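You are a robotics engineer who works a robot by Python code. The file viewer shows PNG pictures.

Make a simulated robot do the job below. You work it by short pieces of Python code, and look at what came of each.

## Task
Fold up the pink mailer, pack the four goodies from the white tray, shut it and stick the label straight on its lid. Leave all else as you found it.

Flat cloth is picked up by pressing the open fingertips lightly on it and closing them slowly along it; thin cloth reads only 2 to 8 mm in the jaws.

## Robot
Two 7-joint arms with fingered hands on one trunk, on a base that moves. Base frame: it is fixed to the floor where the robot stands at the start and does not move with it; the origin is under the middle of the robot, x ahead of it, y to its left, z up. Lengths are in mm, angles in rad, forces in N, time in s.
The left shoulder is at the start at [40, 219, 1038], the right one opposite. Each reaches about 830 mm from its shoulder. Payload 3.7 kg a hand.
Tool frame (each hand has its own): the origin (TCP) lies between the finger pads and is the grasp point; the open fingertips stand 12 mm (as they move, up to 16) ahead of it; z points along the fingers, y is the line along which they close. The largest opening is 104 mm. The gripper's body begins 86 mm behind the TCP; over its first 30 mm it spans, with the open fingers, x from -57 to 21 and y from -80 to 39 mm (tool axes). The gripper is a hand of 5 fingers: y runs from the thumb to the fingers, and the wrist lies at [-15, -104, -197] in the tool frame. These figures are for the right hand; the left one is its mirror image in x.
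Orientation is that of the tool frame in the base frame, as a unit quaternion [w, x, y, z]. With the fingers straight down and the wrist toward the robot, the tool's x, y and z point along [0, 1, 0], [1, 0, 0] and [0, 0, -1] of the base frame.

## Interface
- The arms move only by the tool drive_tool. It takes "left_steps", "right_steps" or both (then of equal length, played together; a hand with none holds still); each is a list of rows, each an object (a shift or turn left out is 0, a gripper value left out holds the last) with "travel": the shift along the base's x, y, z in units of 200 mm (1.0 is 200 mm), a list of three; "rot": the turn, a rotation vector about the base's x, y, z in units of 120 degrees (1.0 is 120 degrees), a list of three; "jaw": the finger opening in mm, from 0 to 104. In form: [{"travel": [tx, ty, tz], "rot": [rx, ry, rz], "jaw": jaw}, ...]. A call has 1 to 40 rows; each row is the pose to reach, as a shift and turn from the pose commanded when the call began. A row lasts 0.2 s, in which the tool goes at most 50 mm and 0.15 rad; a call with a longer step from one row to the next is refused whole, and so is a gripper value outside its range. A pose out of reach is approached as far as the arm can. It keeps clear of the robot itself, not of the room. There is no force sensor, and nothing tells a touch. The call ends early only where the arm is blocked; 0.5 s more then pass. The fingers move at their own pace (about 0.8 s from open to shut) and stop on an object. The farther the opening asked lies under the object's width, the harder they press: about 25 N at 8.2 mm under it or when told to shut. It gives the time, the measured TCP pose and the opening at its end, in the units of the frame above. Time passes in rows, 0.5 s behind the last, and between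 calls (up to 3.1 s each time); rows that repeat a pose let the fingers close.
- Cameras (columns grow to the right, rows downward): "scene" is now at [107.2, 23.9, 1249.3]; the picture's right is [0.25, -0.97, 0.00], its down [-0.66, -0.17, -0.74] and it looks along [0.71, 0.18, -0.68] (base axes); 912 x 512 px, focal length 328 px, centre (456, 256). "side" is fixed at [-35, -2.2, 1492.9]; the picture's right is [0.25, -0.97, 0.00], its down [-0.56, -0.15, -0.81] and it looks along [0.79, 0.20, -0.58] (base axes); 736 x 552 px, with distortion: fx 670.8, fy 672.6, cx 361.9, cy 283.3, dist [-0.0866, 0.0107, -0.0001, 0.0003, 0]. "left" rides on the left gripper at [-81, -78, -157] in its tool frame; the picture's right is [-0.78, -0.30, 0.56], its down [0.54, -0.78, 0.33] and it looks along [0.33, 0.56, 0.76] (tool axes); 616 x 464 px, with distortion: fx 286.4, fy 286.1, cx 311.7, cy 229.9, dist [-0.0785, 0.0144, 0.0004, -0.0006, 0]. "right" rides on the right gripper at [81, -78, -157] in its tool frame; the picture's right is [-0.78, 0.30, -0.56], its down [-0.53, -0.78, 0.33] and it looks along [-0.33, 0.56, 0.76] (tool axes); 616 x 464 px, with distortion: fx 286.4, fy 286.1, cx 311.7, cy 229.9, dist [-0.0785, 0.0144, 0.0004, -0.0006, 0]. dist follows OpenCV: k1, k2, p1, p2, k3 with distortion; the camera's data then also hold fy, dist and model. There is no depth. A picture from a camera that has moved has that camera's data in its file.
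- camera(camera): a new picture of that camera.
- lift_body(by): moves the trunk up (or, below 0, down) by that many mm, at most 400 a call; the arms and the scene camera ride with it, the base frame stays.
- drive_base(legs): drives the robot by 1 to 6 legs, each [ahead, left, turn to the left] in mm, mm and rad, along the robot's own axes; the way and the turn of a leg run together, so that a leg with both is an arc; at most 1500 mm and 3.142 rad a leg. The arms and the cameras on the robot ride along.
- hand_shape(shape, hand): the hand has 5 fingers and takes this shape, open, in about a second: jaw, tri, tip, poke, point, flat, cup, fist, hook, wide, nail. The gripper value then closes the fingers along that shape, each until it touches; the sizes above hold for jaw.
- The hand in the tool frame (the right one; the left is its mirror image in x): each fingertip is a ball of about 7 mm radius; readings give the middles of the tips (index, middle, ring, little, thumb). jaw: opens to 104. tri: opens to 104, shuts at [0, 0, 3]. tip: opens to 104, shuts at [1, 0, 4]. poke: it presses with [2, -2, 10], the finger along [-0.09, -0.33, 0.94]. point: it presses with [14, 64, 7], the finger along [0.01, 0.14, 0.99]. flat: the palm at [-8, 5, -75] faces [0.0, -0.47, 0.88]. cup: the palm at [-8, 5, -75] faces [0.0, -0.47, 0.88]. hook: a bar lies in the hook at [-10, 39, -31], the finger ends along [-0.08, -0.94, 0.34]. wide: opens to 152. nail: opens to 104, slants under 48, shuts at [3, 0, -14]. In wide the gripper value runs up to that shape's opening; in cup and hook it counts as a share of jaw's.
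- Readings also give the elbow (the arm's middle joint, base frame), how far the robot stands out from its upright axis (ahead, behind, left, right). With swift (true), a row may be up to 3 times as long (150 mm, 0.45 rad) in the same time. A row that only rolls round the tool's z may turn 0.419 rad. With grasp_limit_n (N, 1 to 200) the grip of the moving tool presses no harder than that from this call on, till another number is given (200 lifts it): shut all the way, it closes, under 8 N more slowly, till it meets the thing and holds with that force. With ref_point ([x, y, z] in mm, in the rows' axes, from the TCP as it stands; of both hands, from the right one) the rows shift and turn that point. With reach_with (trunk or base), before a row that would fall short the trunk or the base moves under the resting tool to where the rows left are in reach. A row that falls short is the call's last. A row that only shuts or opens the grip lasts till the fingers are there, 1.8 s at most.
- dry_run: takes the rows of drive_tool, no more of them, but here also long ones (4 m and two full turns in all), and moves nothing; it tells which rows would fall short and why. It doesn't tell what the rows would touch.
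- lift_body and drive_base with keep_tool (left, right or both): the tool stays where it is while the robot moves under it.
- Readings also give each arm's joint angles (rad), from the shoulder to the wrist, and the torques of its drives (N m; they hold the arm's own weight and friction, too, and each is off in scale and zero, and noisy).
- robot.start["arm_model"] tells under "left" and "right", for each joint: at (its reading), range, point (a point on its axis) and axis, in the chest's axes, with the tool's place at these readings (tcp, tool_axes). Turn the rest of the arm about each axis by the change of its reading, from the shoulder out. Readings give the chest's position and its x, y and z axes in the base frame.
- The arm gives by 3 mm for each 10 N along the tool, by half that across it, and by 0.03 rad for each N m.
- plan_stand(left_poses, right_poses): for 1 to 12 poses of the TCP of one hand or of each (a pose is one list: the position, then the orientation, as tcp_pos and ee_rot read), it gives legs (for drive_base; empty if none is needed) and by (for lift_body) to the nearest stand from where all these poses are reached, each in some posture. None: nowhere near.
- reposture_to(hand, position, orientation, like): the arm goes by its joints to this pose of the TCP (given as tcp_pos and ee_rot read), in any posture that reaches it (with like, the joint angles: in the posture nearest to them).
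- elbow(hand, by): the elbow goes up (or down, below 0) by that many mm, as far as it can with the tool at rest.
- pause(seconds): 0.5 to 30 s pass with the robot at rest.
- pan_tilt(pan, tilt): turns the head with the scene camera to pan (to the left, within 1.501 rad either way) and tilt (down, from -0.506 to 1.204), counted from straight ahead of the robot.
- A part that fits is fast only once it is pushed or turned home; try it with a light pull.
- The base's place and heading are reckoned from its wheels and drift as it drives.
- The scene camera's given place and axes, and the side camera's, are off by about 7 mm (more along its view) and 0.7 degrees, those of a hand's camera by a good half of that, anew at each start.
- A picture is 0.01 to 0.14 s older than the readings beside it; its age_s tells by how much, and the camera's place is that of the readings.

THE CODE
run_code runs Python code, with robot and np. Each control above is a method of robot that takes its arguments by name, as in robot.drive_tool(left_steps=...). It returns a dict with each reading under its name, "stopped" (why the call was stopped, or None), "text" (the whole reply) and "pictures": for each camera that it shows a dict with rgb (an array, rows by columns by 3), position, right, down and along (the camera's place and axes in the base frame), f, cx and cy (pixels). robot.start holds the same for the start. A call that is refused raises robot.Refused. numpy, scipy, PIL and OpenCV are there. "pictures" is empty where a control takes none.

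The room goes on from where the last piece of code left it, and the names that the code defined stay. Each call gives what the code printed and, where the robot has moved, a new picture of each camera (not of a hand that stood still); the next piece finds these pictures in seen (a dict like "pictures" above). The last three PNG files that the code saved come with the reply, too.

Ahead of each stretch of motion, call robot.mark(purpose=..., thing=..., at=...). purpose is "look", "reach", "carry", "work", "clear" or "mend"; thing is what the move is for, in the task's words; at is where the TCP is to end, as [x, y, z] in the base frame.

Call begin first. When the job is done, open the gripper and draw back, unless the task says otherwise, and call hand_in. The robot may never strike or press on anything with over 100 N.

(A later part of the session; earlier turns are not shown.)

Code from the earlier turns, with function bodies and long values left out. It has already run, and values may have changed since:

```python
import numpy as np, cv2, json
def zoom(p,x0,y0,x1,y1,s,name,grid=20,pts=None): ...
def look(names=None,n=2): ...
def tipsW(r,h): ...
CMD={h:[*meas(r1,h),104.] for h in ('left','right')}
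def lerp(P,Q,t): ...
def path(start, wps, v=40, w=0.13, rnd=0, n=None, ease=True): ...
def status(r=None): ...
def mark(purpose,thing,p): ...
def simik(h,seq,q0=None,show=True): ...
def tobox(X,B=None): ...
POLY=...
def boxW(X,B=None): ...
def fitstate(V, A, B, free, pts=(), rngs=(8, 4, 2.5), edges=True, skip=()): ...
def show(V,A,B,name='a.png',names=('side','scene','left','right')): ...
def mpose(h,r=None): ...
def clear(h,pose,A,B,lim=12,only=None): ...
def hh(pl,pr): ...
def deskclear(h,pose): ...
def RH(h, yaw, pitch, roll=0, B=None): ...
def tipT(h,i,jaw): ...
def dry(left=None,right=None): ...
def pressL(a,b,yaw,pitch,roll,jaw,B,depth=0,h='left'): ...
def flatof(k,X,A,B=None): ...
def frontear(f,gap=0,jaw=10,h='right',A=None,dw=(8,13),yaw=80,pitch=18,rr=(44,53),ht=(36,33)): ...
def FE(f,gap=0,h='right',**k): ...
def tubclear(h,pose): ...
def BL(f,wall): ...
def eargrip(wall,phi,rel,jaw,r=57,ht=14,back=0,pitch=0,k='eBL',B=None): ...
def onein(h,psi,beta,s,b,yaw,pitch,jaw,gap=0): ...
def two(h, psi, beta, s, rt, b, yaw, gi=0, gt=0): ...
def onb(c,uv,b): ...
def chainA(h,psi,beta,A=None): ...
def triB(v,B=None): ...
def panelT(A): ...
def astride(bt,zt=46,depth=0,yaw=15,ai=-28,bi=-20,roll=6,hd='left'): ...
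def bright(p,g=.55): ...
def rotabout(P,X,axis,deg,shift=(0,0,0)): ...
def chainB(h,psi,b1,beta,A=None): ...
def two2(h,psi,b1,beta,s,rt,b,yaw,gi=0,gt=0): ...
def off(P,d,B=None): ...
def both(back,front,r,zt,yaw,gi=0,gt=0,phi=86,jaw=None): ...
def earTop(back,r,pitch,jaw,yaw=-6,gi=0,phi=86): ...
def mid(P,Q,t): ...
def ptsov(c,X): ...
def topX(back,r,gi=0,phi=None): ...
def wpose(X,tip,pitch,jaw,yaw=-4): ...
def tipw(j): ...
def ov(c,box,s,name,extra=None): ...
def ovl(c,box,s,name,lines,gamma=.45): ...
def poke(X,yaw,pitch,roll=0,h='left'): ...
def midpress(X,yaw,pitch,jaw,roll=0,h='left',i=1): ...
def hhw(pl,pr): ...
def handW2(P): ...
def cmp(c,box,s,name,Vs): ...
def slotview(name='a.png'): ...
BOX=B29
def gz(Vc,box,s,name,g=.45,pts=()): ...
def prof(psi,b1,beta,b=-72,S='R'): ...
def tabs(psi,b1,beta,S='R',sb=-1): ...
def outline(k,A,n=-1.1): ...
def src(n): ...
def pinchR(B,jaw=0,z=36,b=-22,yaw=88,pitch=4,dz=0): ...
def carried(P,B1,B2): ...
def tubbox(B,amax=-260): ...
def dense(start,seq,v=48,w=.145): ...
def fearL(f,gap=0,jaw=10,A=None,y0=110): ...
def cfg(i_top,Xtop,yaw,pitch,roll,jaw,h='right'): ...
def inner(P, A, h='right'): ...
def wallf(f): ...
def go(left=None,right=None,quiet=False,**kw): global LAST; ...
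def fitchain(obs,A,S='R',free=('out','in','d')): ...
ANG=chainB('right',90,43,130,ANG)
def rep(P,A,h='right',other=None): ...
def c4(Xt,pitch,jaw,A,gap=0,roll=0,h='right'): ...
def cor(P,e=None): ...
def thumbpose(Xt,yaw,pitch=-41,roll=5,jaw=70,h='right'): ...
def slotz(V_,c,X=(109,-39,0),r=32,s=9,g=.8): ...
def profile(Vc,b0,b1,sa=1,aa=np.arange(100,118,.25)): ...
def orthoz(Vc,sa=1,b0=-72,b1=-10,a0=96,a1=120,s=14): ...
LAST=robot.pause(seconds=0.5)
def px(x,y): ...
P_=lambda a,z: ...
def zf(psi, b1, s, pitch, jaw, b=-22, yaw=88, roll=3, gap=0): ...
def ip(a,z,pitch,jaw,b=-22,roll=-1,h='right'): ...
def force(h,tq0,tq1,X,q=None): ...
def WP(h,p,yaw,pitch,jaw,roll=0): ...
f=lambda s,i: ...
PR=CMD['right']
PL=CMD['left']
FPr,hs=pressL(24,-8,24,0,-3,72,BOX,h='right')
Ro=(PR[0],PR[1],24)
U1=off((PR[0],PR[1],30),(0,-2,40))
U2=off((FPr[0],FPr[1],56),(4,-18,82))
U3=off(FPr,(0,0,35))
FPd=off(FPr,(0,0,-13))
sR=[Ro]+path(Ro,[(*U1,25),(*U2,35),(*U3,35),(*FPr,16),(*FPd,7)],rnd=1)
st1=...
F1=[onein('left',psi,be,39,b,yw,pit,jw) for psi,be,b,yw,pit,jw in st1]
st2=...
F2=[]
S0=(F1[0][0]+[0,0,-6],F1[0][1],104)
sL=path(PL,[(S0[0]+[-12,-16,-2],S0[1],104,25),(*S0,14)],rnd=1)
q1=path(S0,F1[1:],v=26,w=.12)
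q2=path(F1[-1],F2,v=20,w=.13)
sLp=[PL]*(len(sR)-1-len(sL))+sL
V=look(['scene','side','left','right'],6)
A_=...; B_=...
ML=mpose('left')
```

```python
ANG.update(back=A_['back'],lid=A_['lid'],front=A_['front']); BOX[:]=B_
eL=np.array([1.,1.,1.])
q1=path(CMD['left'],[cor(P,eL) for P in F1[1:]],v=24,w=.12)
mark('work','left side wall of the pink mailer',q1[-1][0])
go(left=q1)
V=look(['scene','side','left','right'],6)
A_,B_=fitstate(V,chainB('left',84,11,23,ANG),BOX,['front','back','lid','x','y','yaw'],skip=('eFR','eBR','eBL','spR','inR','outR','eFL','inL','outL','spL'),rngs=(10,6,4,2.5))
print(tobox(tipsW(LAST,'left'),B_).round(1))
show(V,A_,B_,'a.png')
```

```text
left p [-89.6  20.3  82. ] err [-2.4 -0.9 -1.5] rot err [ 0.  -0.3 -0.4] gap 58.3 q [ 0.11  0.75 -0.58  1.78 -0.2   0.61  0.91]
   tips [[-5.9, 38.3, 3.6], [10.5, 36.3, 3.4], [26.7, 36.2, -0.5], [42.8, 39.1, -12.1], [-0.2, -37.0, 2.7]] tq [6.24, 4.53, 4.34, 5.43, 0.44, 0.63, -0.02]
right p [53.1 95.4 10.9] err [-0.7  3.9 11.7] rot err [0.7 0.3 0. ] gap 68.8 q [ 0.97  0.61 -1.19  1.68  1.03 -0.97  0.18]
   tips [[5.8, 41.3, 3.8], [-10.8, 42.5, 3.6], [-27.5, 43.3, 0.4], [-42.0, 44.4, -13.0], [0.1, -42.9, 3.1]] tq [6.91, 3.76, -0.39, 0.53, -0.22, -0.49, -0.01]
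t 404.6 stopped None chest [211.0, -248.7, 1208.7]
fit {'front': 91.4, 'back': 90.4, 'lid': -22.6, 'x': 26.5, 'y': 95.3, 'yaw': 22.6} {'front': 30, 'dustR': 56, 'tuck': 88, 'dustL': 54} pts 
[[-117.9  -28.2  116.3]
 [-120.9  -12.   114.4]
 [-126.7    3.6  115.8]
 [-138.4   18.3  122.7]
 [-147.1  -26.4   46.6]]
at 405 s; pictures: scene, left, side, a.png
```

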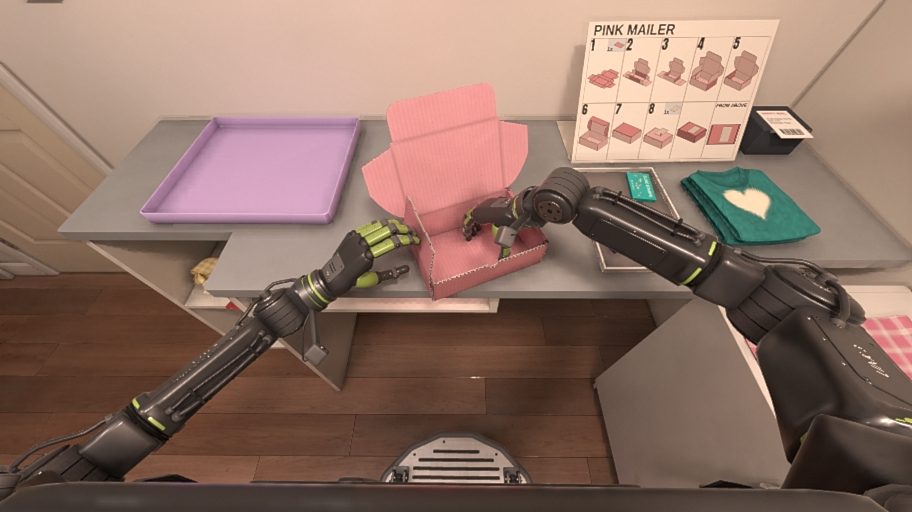

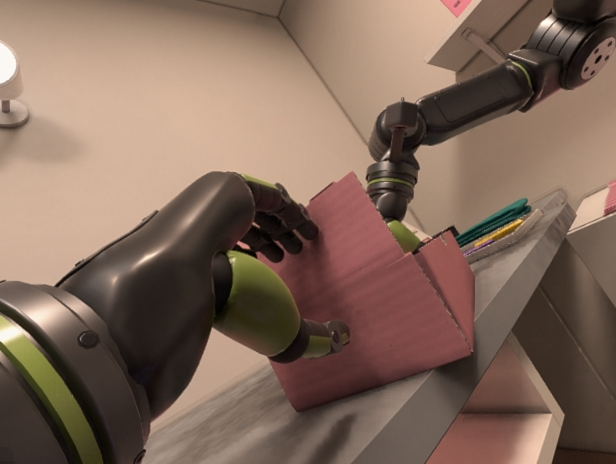

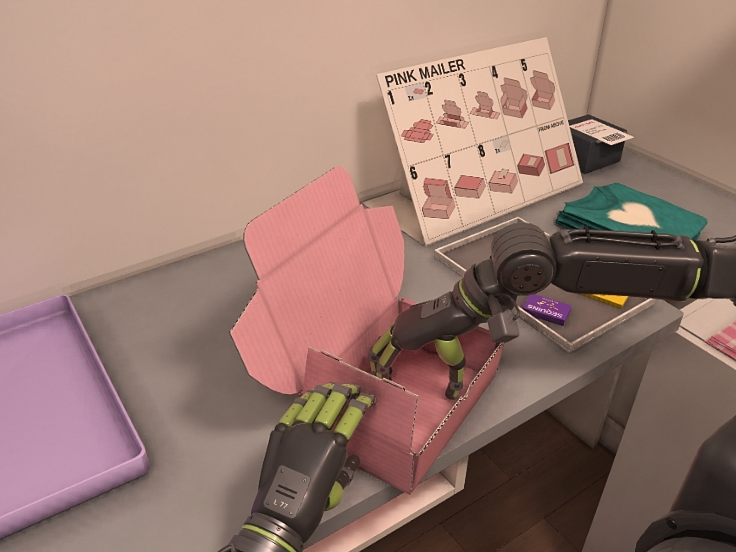

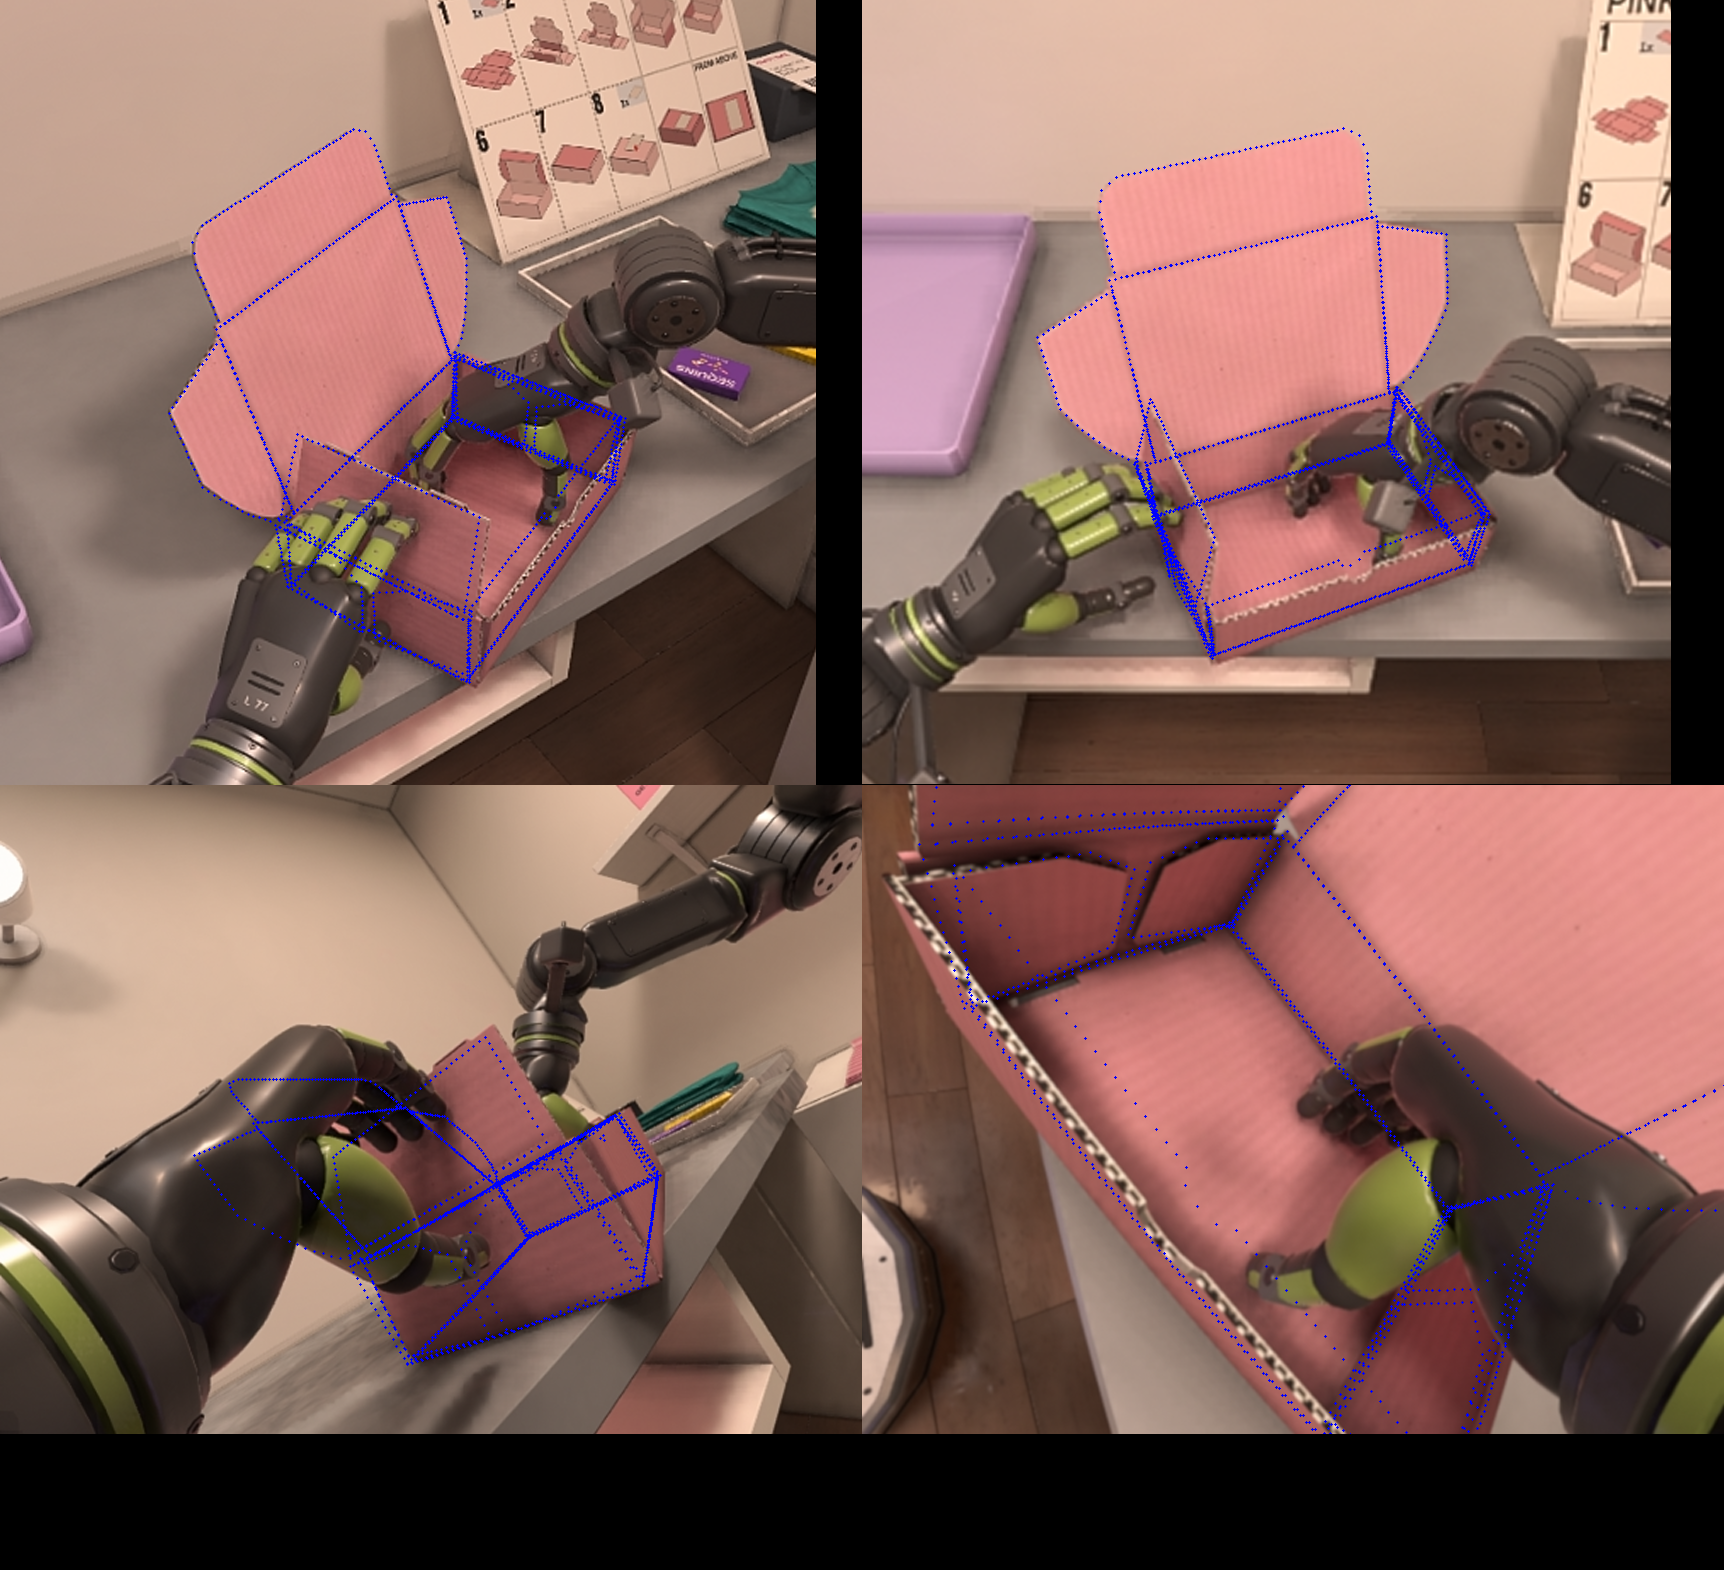

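```python
eL=np.array([2.,1.,1.])
q2=path(CMD['left'],[cor(P,eL) for P in F2],v=18,w=.12); print(len(q2),[round(p[2]) for p in q2])
mark('work','left inner wall of the pink mailer',q2[-1][0])
go(left=q2+[q2[-1]],grasp_limit_n=12)
V=look(['scene','side','left','right'],8)
A_,B_=fitstate(V,chainB('left',90,80,160,ANG),BOX,['back','lid','x','y','yaw'],skip=('eFR','eBR','eBL','spR','inR','outR','eFL','inL','outL','spL'),rngs=(6,4,2.5))
print(tobox(tipsW(LAST,'left'),B_).round(1))
show(V,A_,B_,'a.png')
```

```text
14 [57, 55, 56, 57, 57, 57, 57, 55, 54, 53, 50, 45, 36, 25]
left p [-69.5  53.8  31. ] err [-0.3 -1.4  0.6] rot err [ 0.2 -0.2  0.2] gap 32.9 q [ 1.97  0.37 -2.56  1.78 -0.85  0.12  2.69]
   tips [[-5.9, 22.8, 2.7], [10.8, 23.2, 3.0], [27.1, 23.3, 0.0], [42.2, 21.3, -11.8], [-0.9, -20.3, 1.8]] tq [12.68, -0.45, 3.43, -1.14, 0.05, -0.22, -0.01]
right p [53.5 95.6 10.9] err [-0.3  4.  11.7] rot err [0.8 0.4 0.2] gap 68.8 q [ 0.99  0.61 -1.22  1.68  1.03 -0.96  0.2 ]
   tips [[6.4, 42.2, 4.6], [-10.8, 42.5, 3.6], [-27.5, 43.3, 0.4], [-42.0, 44.4, -13.0], [0.1, -42.9, 3.1]] tq [7.5, 3.14, -0.61, 0.36, -0.25, -0.86, -0.08]
t 408.1 stopped None chest [211.9, -249.5, 1208.2]
fit {'back': 88.1, 'lid': -20.8, 'x': 28.7, 'y': 92.3, 'yaw': 22.6} {'front': 37, 'dustR': 81, 'tuck': 88, 'dustL': 20} pts 
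[[ -82.5   -2.7   27.7]
 [ -82.7   14.    27.4]
 [ -83.1   30.3   30.4]
 [ -85.3   45.3   42.3]
 [-125.7    0.7   29.7]]
at 409 s; pictures: scene, left, side, a.png
```

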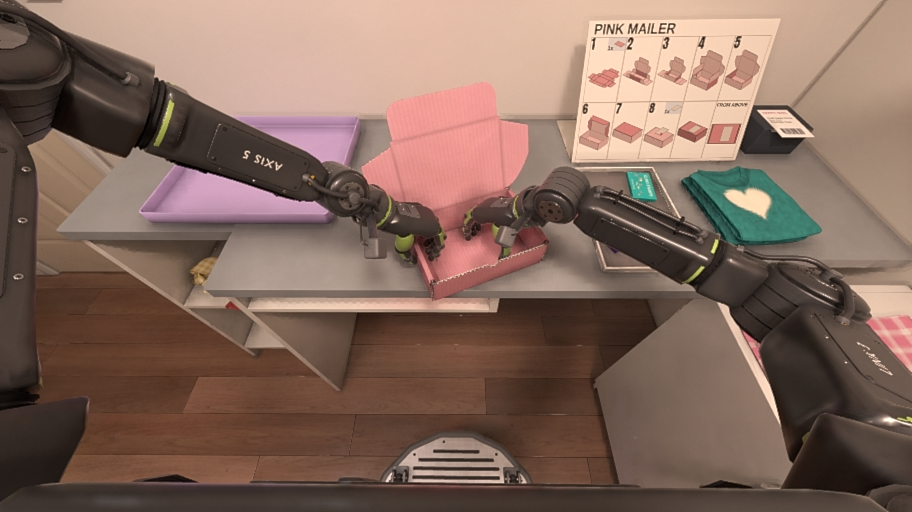

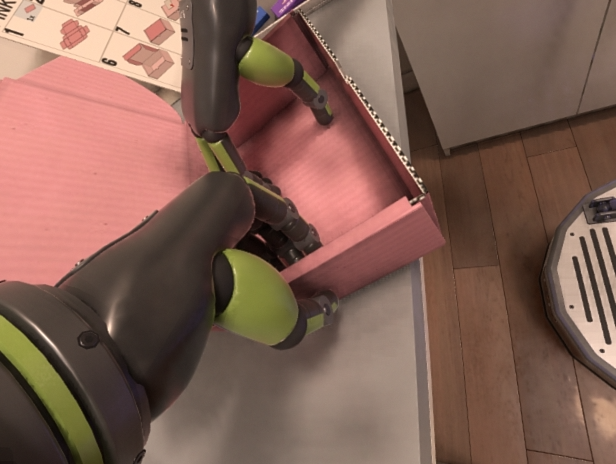

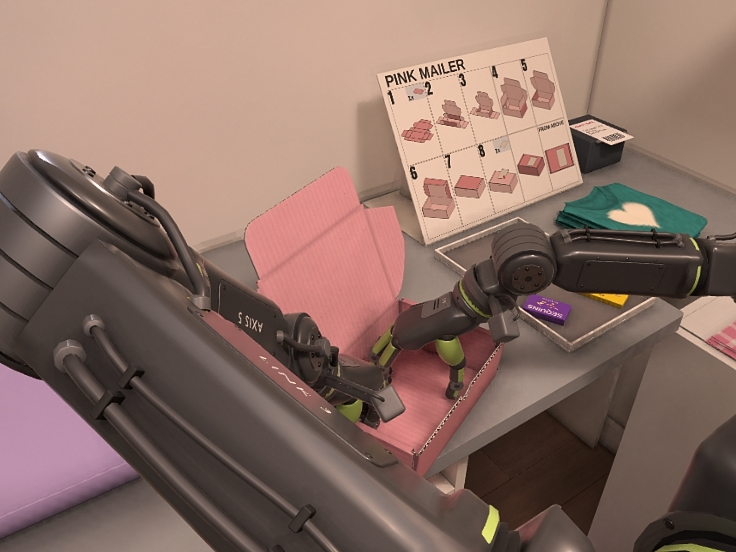

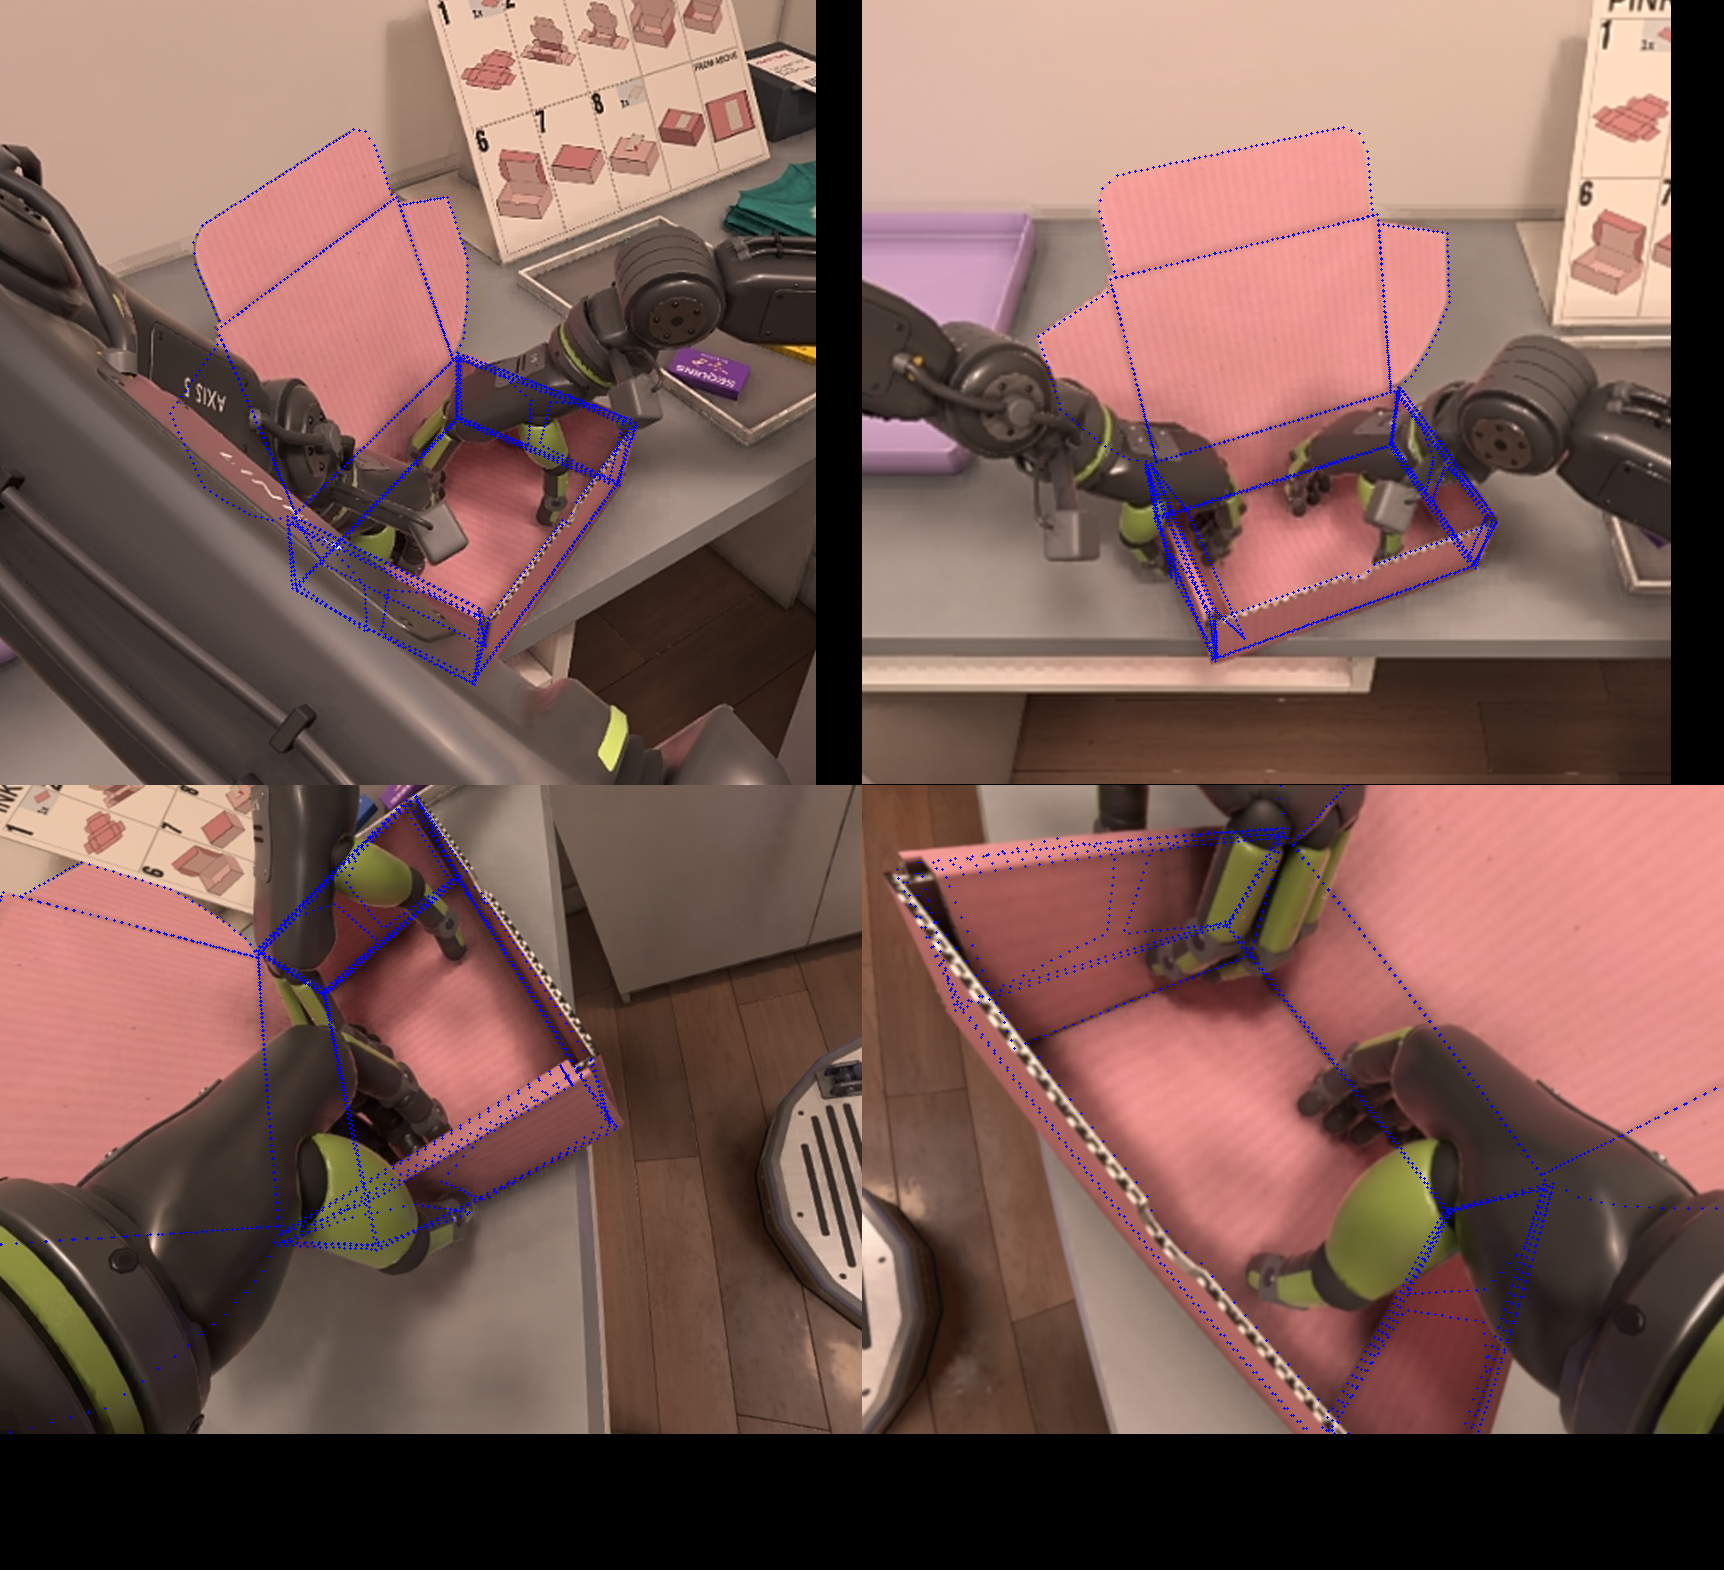

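```python
import inspect
V=look()
from PIL import Image
Image.fromarray(V['scene']['rgb']).resize((1824,1024),Image.LANCZOS).save('a.png')
Image.fromarray(V['right']['rgb']).resize((1232,928),Image.LANCZOS).save('b.png')
Image.fromarray(V['left']['rgb']).resize((1232,928),Image.LANCZOS).save('c.png')
status(LAST)
import os
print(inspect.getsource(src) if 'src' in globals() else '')
```

```text
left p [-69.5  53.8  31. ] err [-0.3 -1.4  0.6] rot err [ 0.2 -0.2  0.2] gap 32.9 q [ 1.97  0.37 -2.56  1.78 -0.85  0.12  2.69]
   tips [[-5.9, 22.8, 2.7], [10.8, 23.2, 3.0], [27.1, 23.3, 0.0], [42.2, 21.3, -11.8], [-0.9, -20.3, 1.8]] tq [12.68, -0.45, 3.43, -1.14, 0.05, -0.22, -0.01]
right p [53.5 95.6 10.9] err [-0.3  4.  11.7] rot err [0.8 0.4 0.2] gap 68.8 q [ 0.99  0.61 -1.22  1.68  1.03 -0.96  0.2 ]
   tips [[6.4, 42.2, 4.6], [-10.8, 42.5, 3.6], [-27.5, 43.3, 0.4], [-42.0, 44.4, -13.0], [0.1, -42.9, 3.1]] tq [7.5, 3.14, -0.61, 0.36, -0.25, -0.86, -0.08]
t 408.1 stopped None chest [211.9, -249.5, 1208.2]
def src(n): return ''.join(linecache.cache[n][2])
at 409 s; pictures: a.png, b.png, c.png
```

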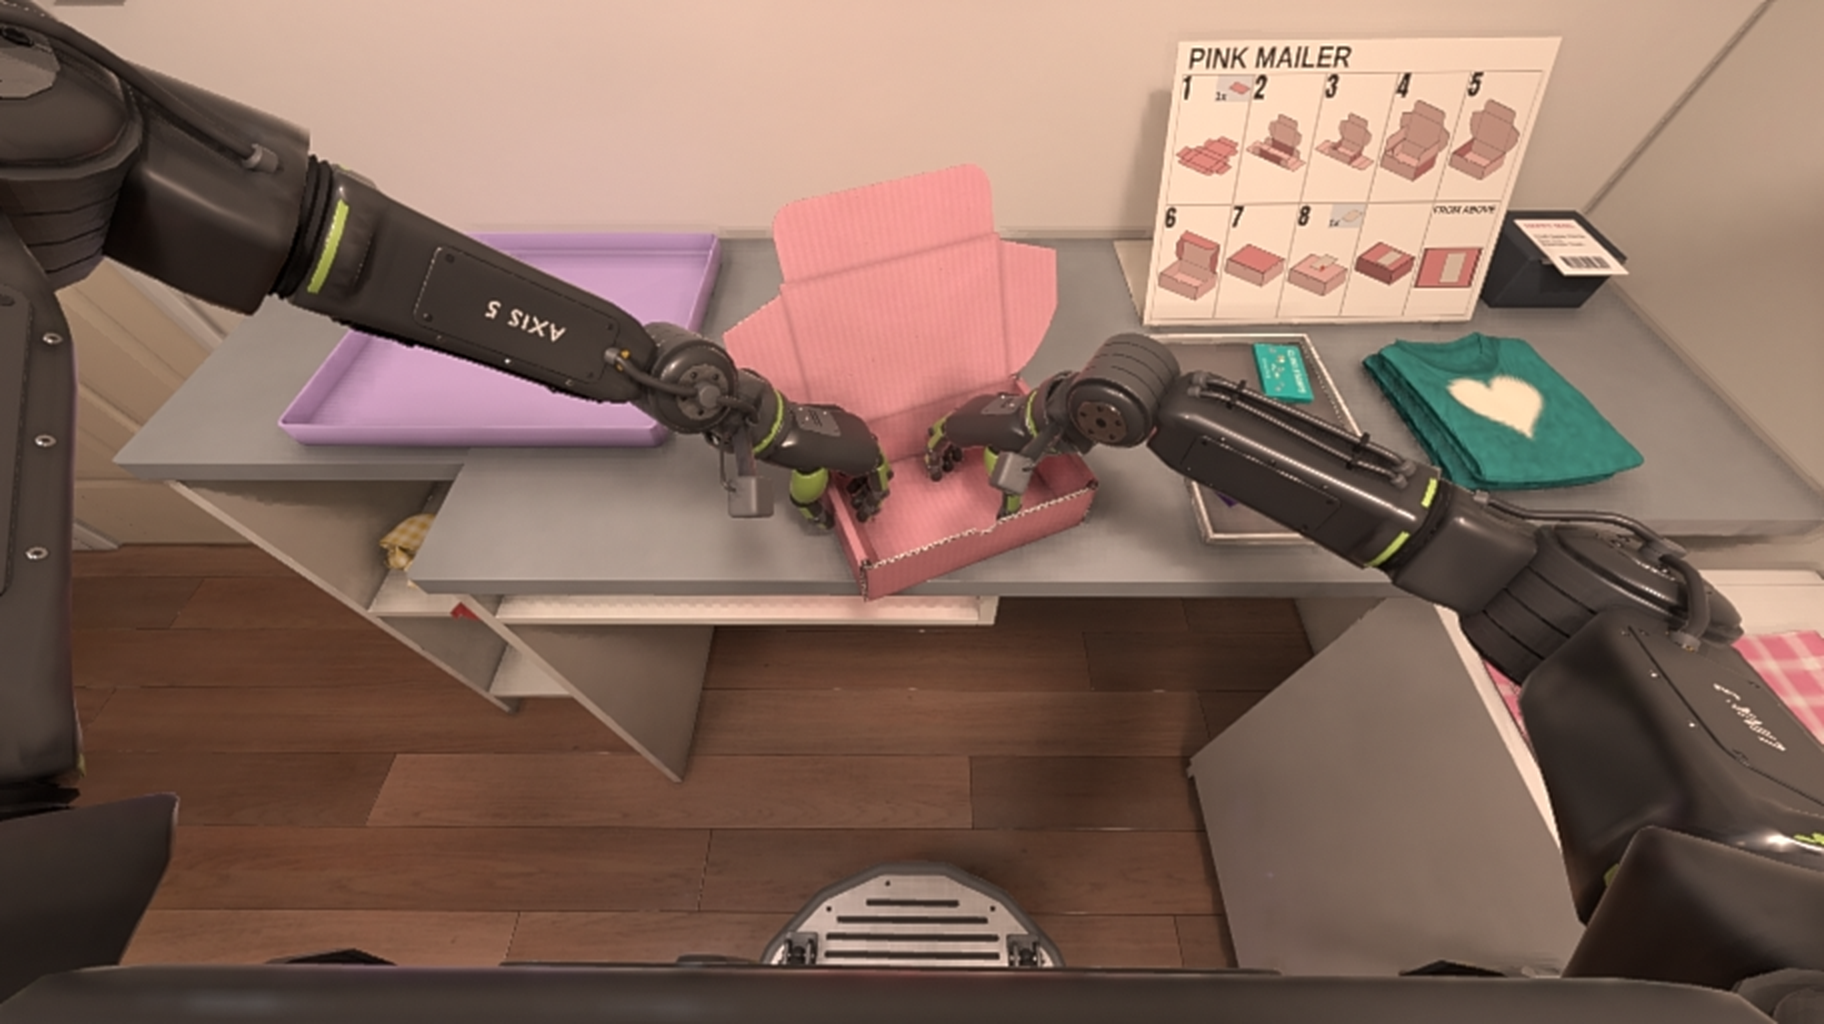

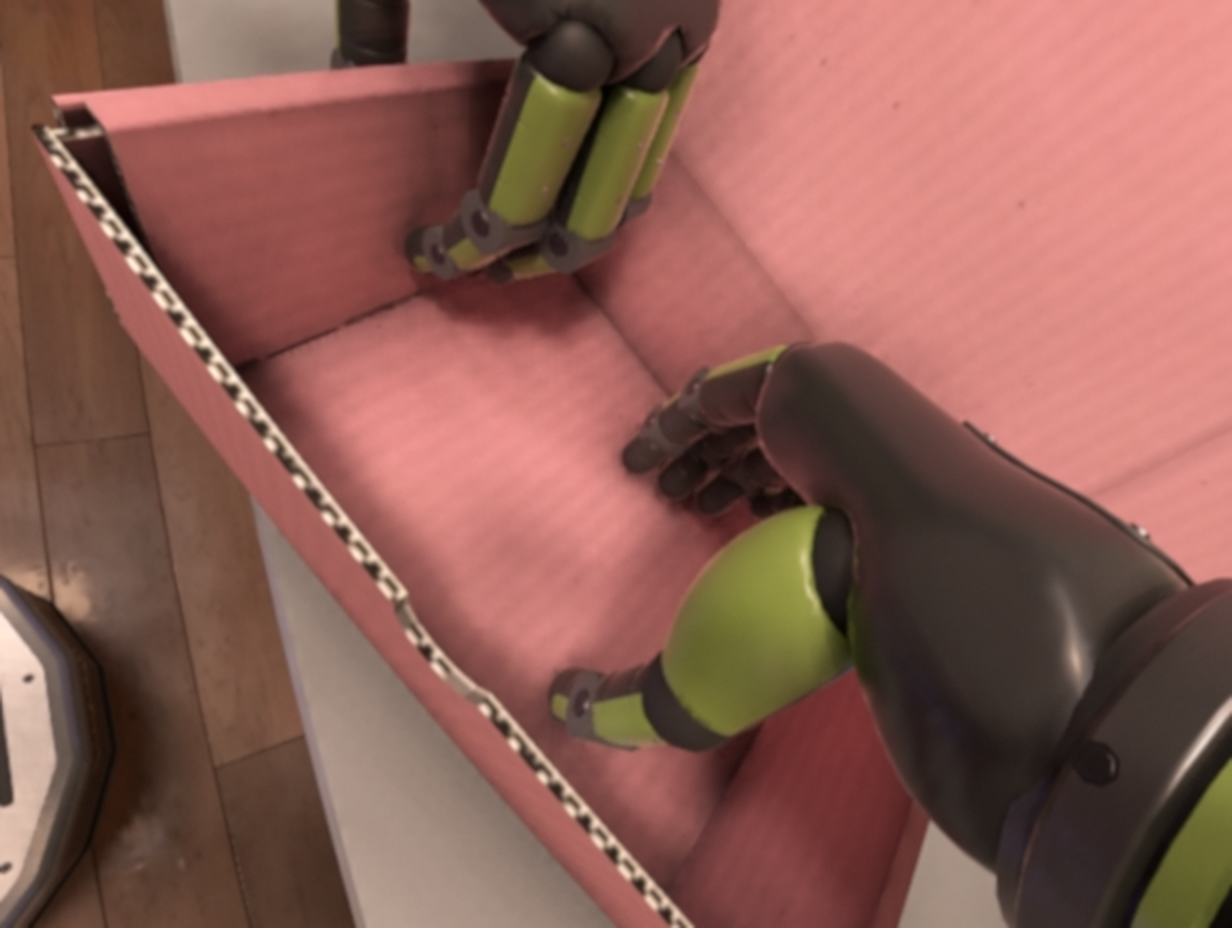

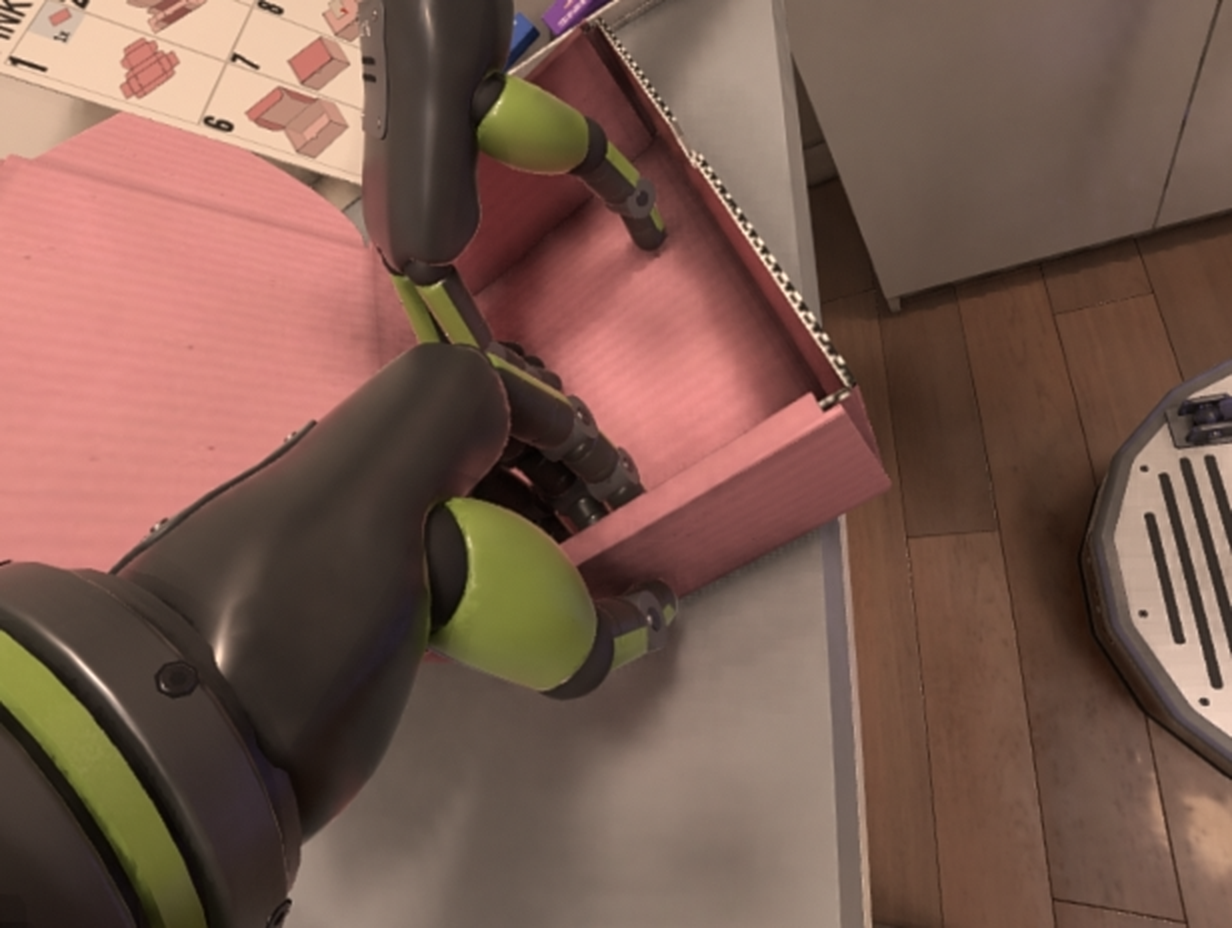

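```python
PL=CMD['left']; PR=CMD['right']
print(tobox(PL[0]).round(1),tobox(tipsW(LAST,'left')).round(1))
eL=np.array([1.5,1.,1.])
PpL=cor((boxW((-112.3,6,23)).ravel(),RH('left',90,2,0),2),eL)
seq=[lerp(PL,PpL,.33),lerp(PL,PpL,.66),PpL,PpL,PpL]
BT=[np.array([25.,135.,0.]),BOX[1],0.]
dry(left=seq+path(PpL,[carried(PpL,BOX,BT)],v=15))
o=simik('left',seq+path(PpL,[carried(PpL,BOX,BT)],v=15))
print([ (j['range']) for j in robot.start['arm_model']['left']['joints']] if 'joints' in robot.start['arm_model']['left'] else robot.start['arm_model']['left'])
print(POLY['dustR'],POLY['tuck'],POLY['lid'])
```

```text
[-103.9    5.8   30.4] [[ -81.8   -0.5   27.7]
 [ -82.    16.2   27.4]
 [ -82.3   32.5   30.4]
 [ -84.5   47.5   42.3]
 [-125.     3.1   29.7]]
10 rows: every row is in reach
left max err 0.0 0.000 min margin 0.02 at row 0 [ 1.95  0.4  -2.54  1.77 -0.76  0.12  2.55] end [ 1.83  0.46 -2.42  1.57 -0.54  0.26  2.22]
{'at': [0.00576, 1.92667, 0.47874, 2.14152, 1.71322, -1.26048, 0.74072], 'range': [[-1.15192, 2.96706], [-0.40143, 2.56563], [-2.56563, 2.56563], [0.03491, 2.51327], [-2.86234, 2.86234], [-2.00713, 2.00713], [-3.00197, 3.00197]], 'point': [[39.4, 149.2, 0.8], [39.4, 217.7, 0.9], [39.2, 306.9, 34.2], [56.4, 511.7, 120.6], [135.8, 465.6, 147.9], [284.3, 337.8, 183.6], [317.5, 337.9, 139.7]], 'axis': [[0.0, -1.0, -0.0014], [1.0, 0.0, 0.0063], [0.0022, -0.9369, -0.3497], [0.4659, 0.3104, -0.8286], [-0.7458, 0.6417, -0.1789], [-0.5375, -0.7383, -0.4075], [-0.6026, -0.0018, 0.7981]], 'slides': [False, False, False, False, False, False, False], 'tcp': [389.0, 323.2, -13.6], 'tool_axes': [[-0.0014, 1.0, 0.0012], [1.0, 0.0014, 0.001], [0.001, 0.0012, -1.0]]}
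[(104.5, 142), (112, 143), (125, 149), (140, 165), (152, 183), (163.5, 203), (163.5, 258), (104.5, 277)] [(-100, 284), (100, 284), (100, 328), (95, 341), (83, 347), (-83, 347), (-95, 341), (-100, 328)] [(-104.5, 140.5), (104.5, 140.5), (104.5, 284), (-104.5, 284)]
at 409 s; pictures: scene, side
```

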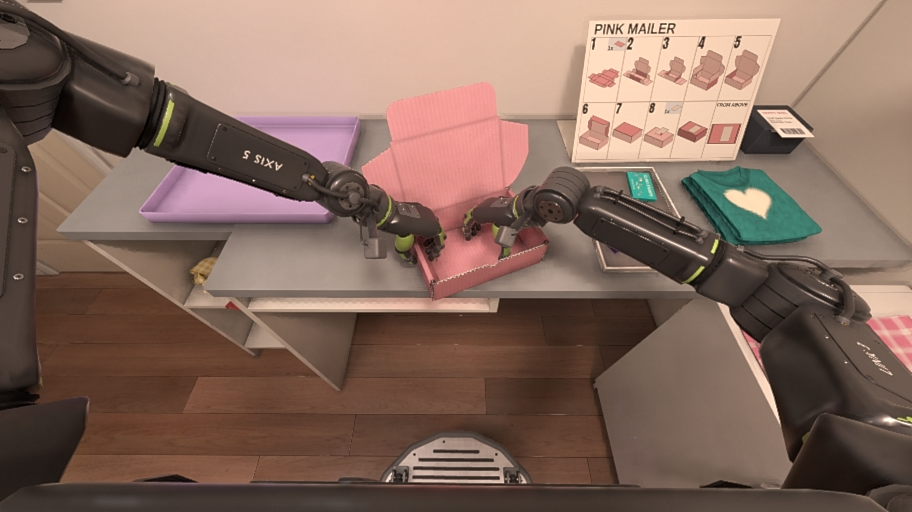

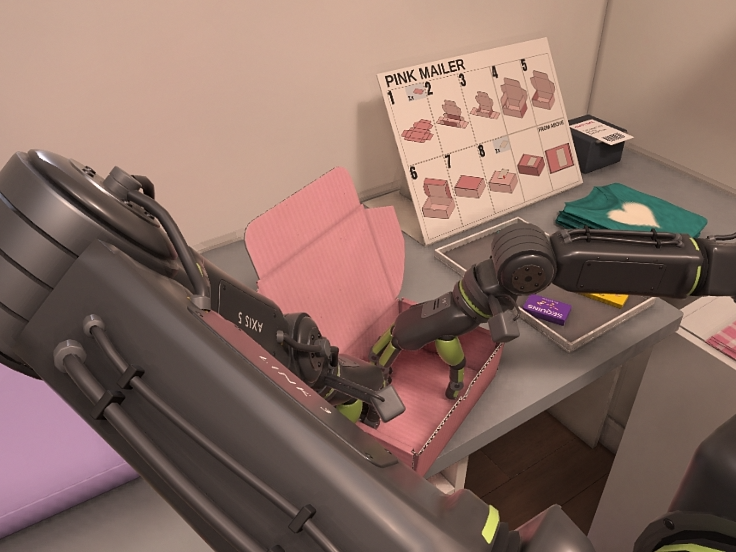

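```python
eL=np.array([.7,1.,1.])
PpL=cor((boxW((-112.3,6,23)).ravel(),RH('left',90,2,0),2),eL)
seq=[lerp(PL,PpL,.33),lerp(PL,PpL,.66),PpL,PpL,PpL]
V0=V; tqL0=LAST['left_joint torques']
mark('work','pink mailer: press left inner wall out against the ears',PpL[0])
go(left=seq,grasp_limit_n=12)
V=look(['scene','side','left','right'],10)
print(tobox(tipsW(LAST,'left')).round(1))
print(force('left',tqL0,LAST['left_joint torques'],mpose('left')[0]))
zoom(V['right'],0,0,320,240,4,'a.png',20)
zoom(V['left'],240,150,480,370,4,'c.png',20)
```

```text
left p [-73.4  52.2  29.4] err [ 2.9 -0.9  5.4] rot err [ 0.4 -0.2 -0.3] gap 20.9 q [ 1.91  0.48 -2.48  1.79 -0.89  0.13  2.59]
   tips [[-5.9, 17.3, 4.9], [11.0, 18.2, 4.9], [27.3, 18.8, -0.2], [41.8, 15.2, -12.2], [-1.9, -14.9, 2.5]] tq [10.36, -0.25, 1.86, -2.61, -0.24, 0.09, -0.16]
right p [54.1 93.6 10.6] err [ 0.3  2.  11.4] rot err [0.8 0.4 0.2] gap 68.7 q [ 0.99  0.61 -1.22  1.68  1.03 -0.96  0.19]
   tips [[6.4, 42.2, 4.6], [-11.0, 43.5, 2.5], [-27.5, 43.3, 0.4], [-42.0, 44.4, -13.0], [0.1, -42.0, 3.0]] tq [7.4, 3.47, -0.64, 0.35, -0.13, -0.78, -0.12]
t 410.2 stopped None chest [212.1, -248.8, 1207.9]
[[ -91.5   -1.3   25.2]
 [ -90.5   15.6   25.3]
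 [ -90.    31.9   30.5]
 [ -94.    46.3   42.4]
 [-123.7    2.8   26.3]]
(array([-0.3, -2.8,  6.4]), array([-0.5, -0.1,  0.5, -0.5, -0. ,  0.1,  0. ]))
at 410 s; pictures: scene, left, side, a.png, c.png
```

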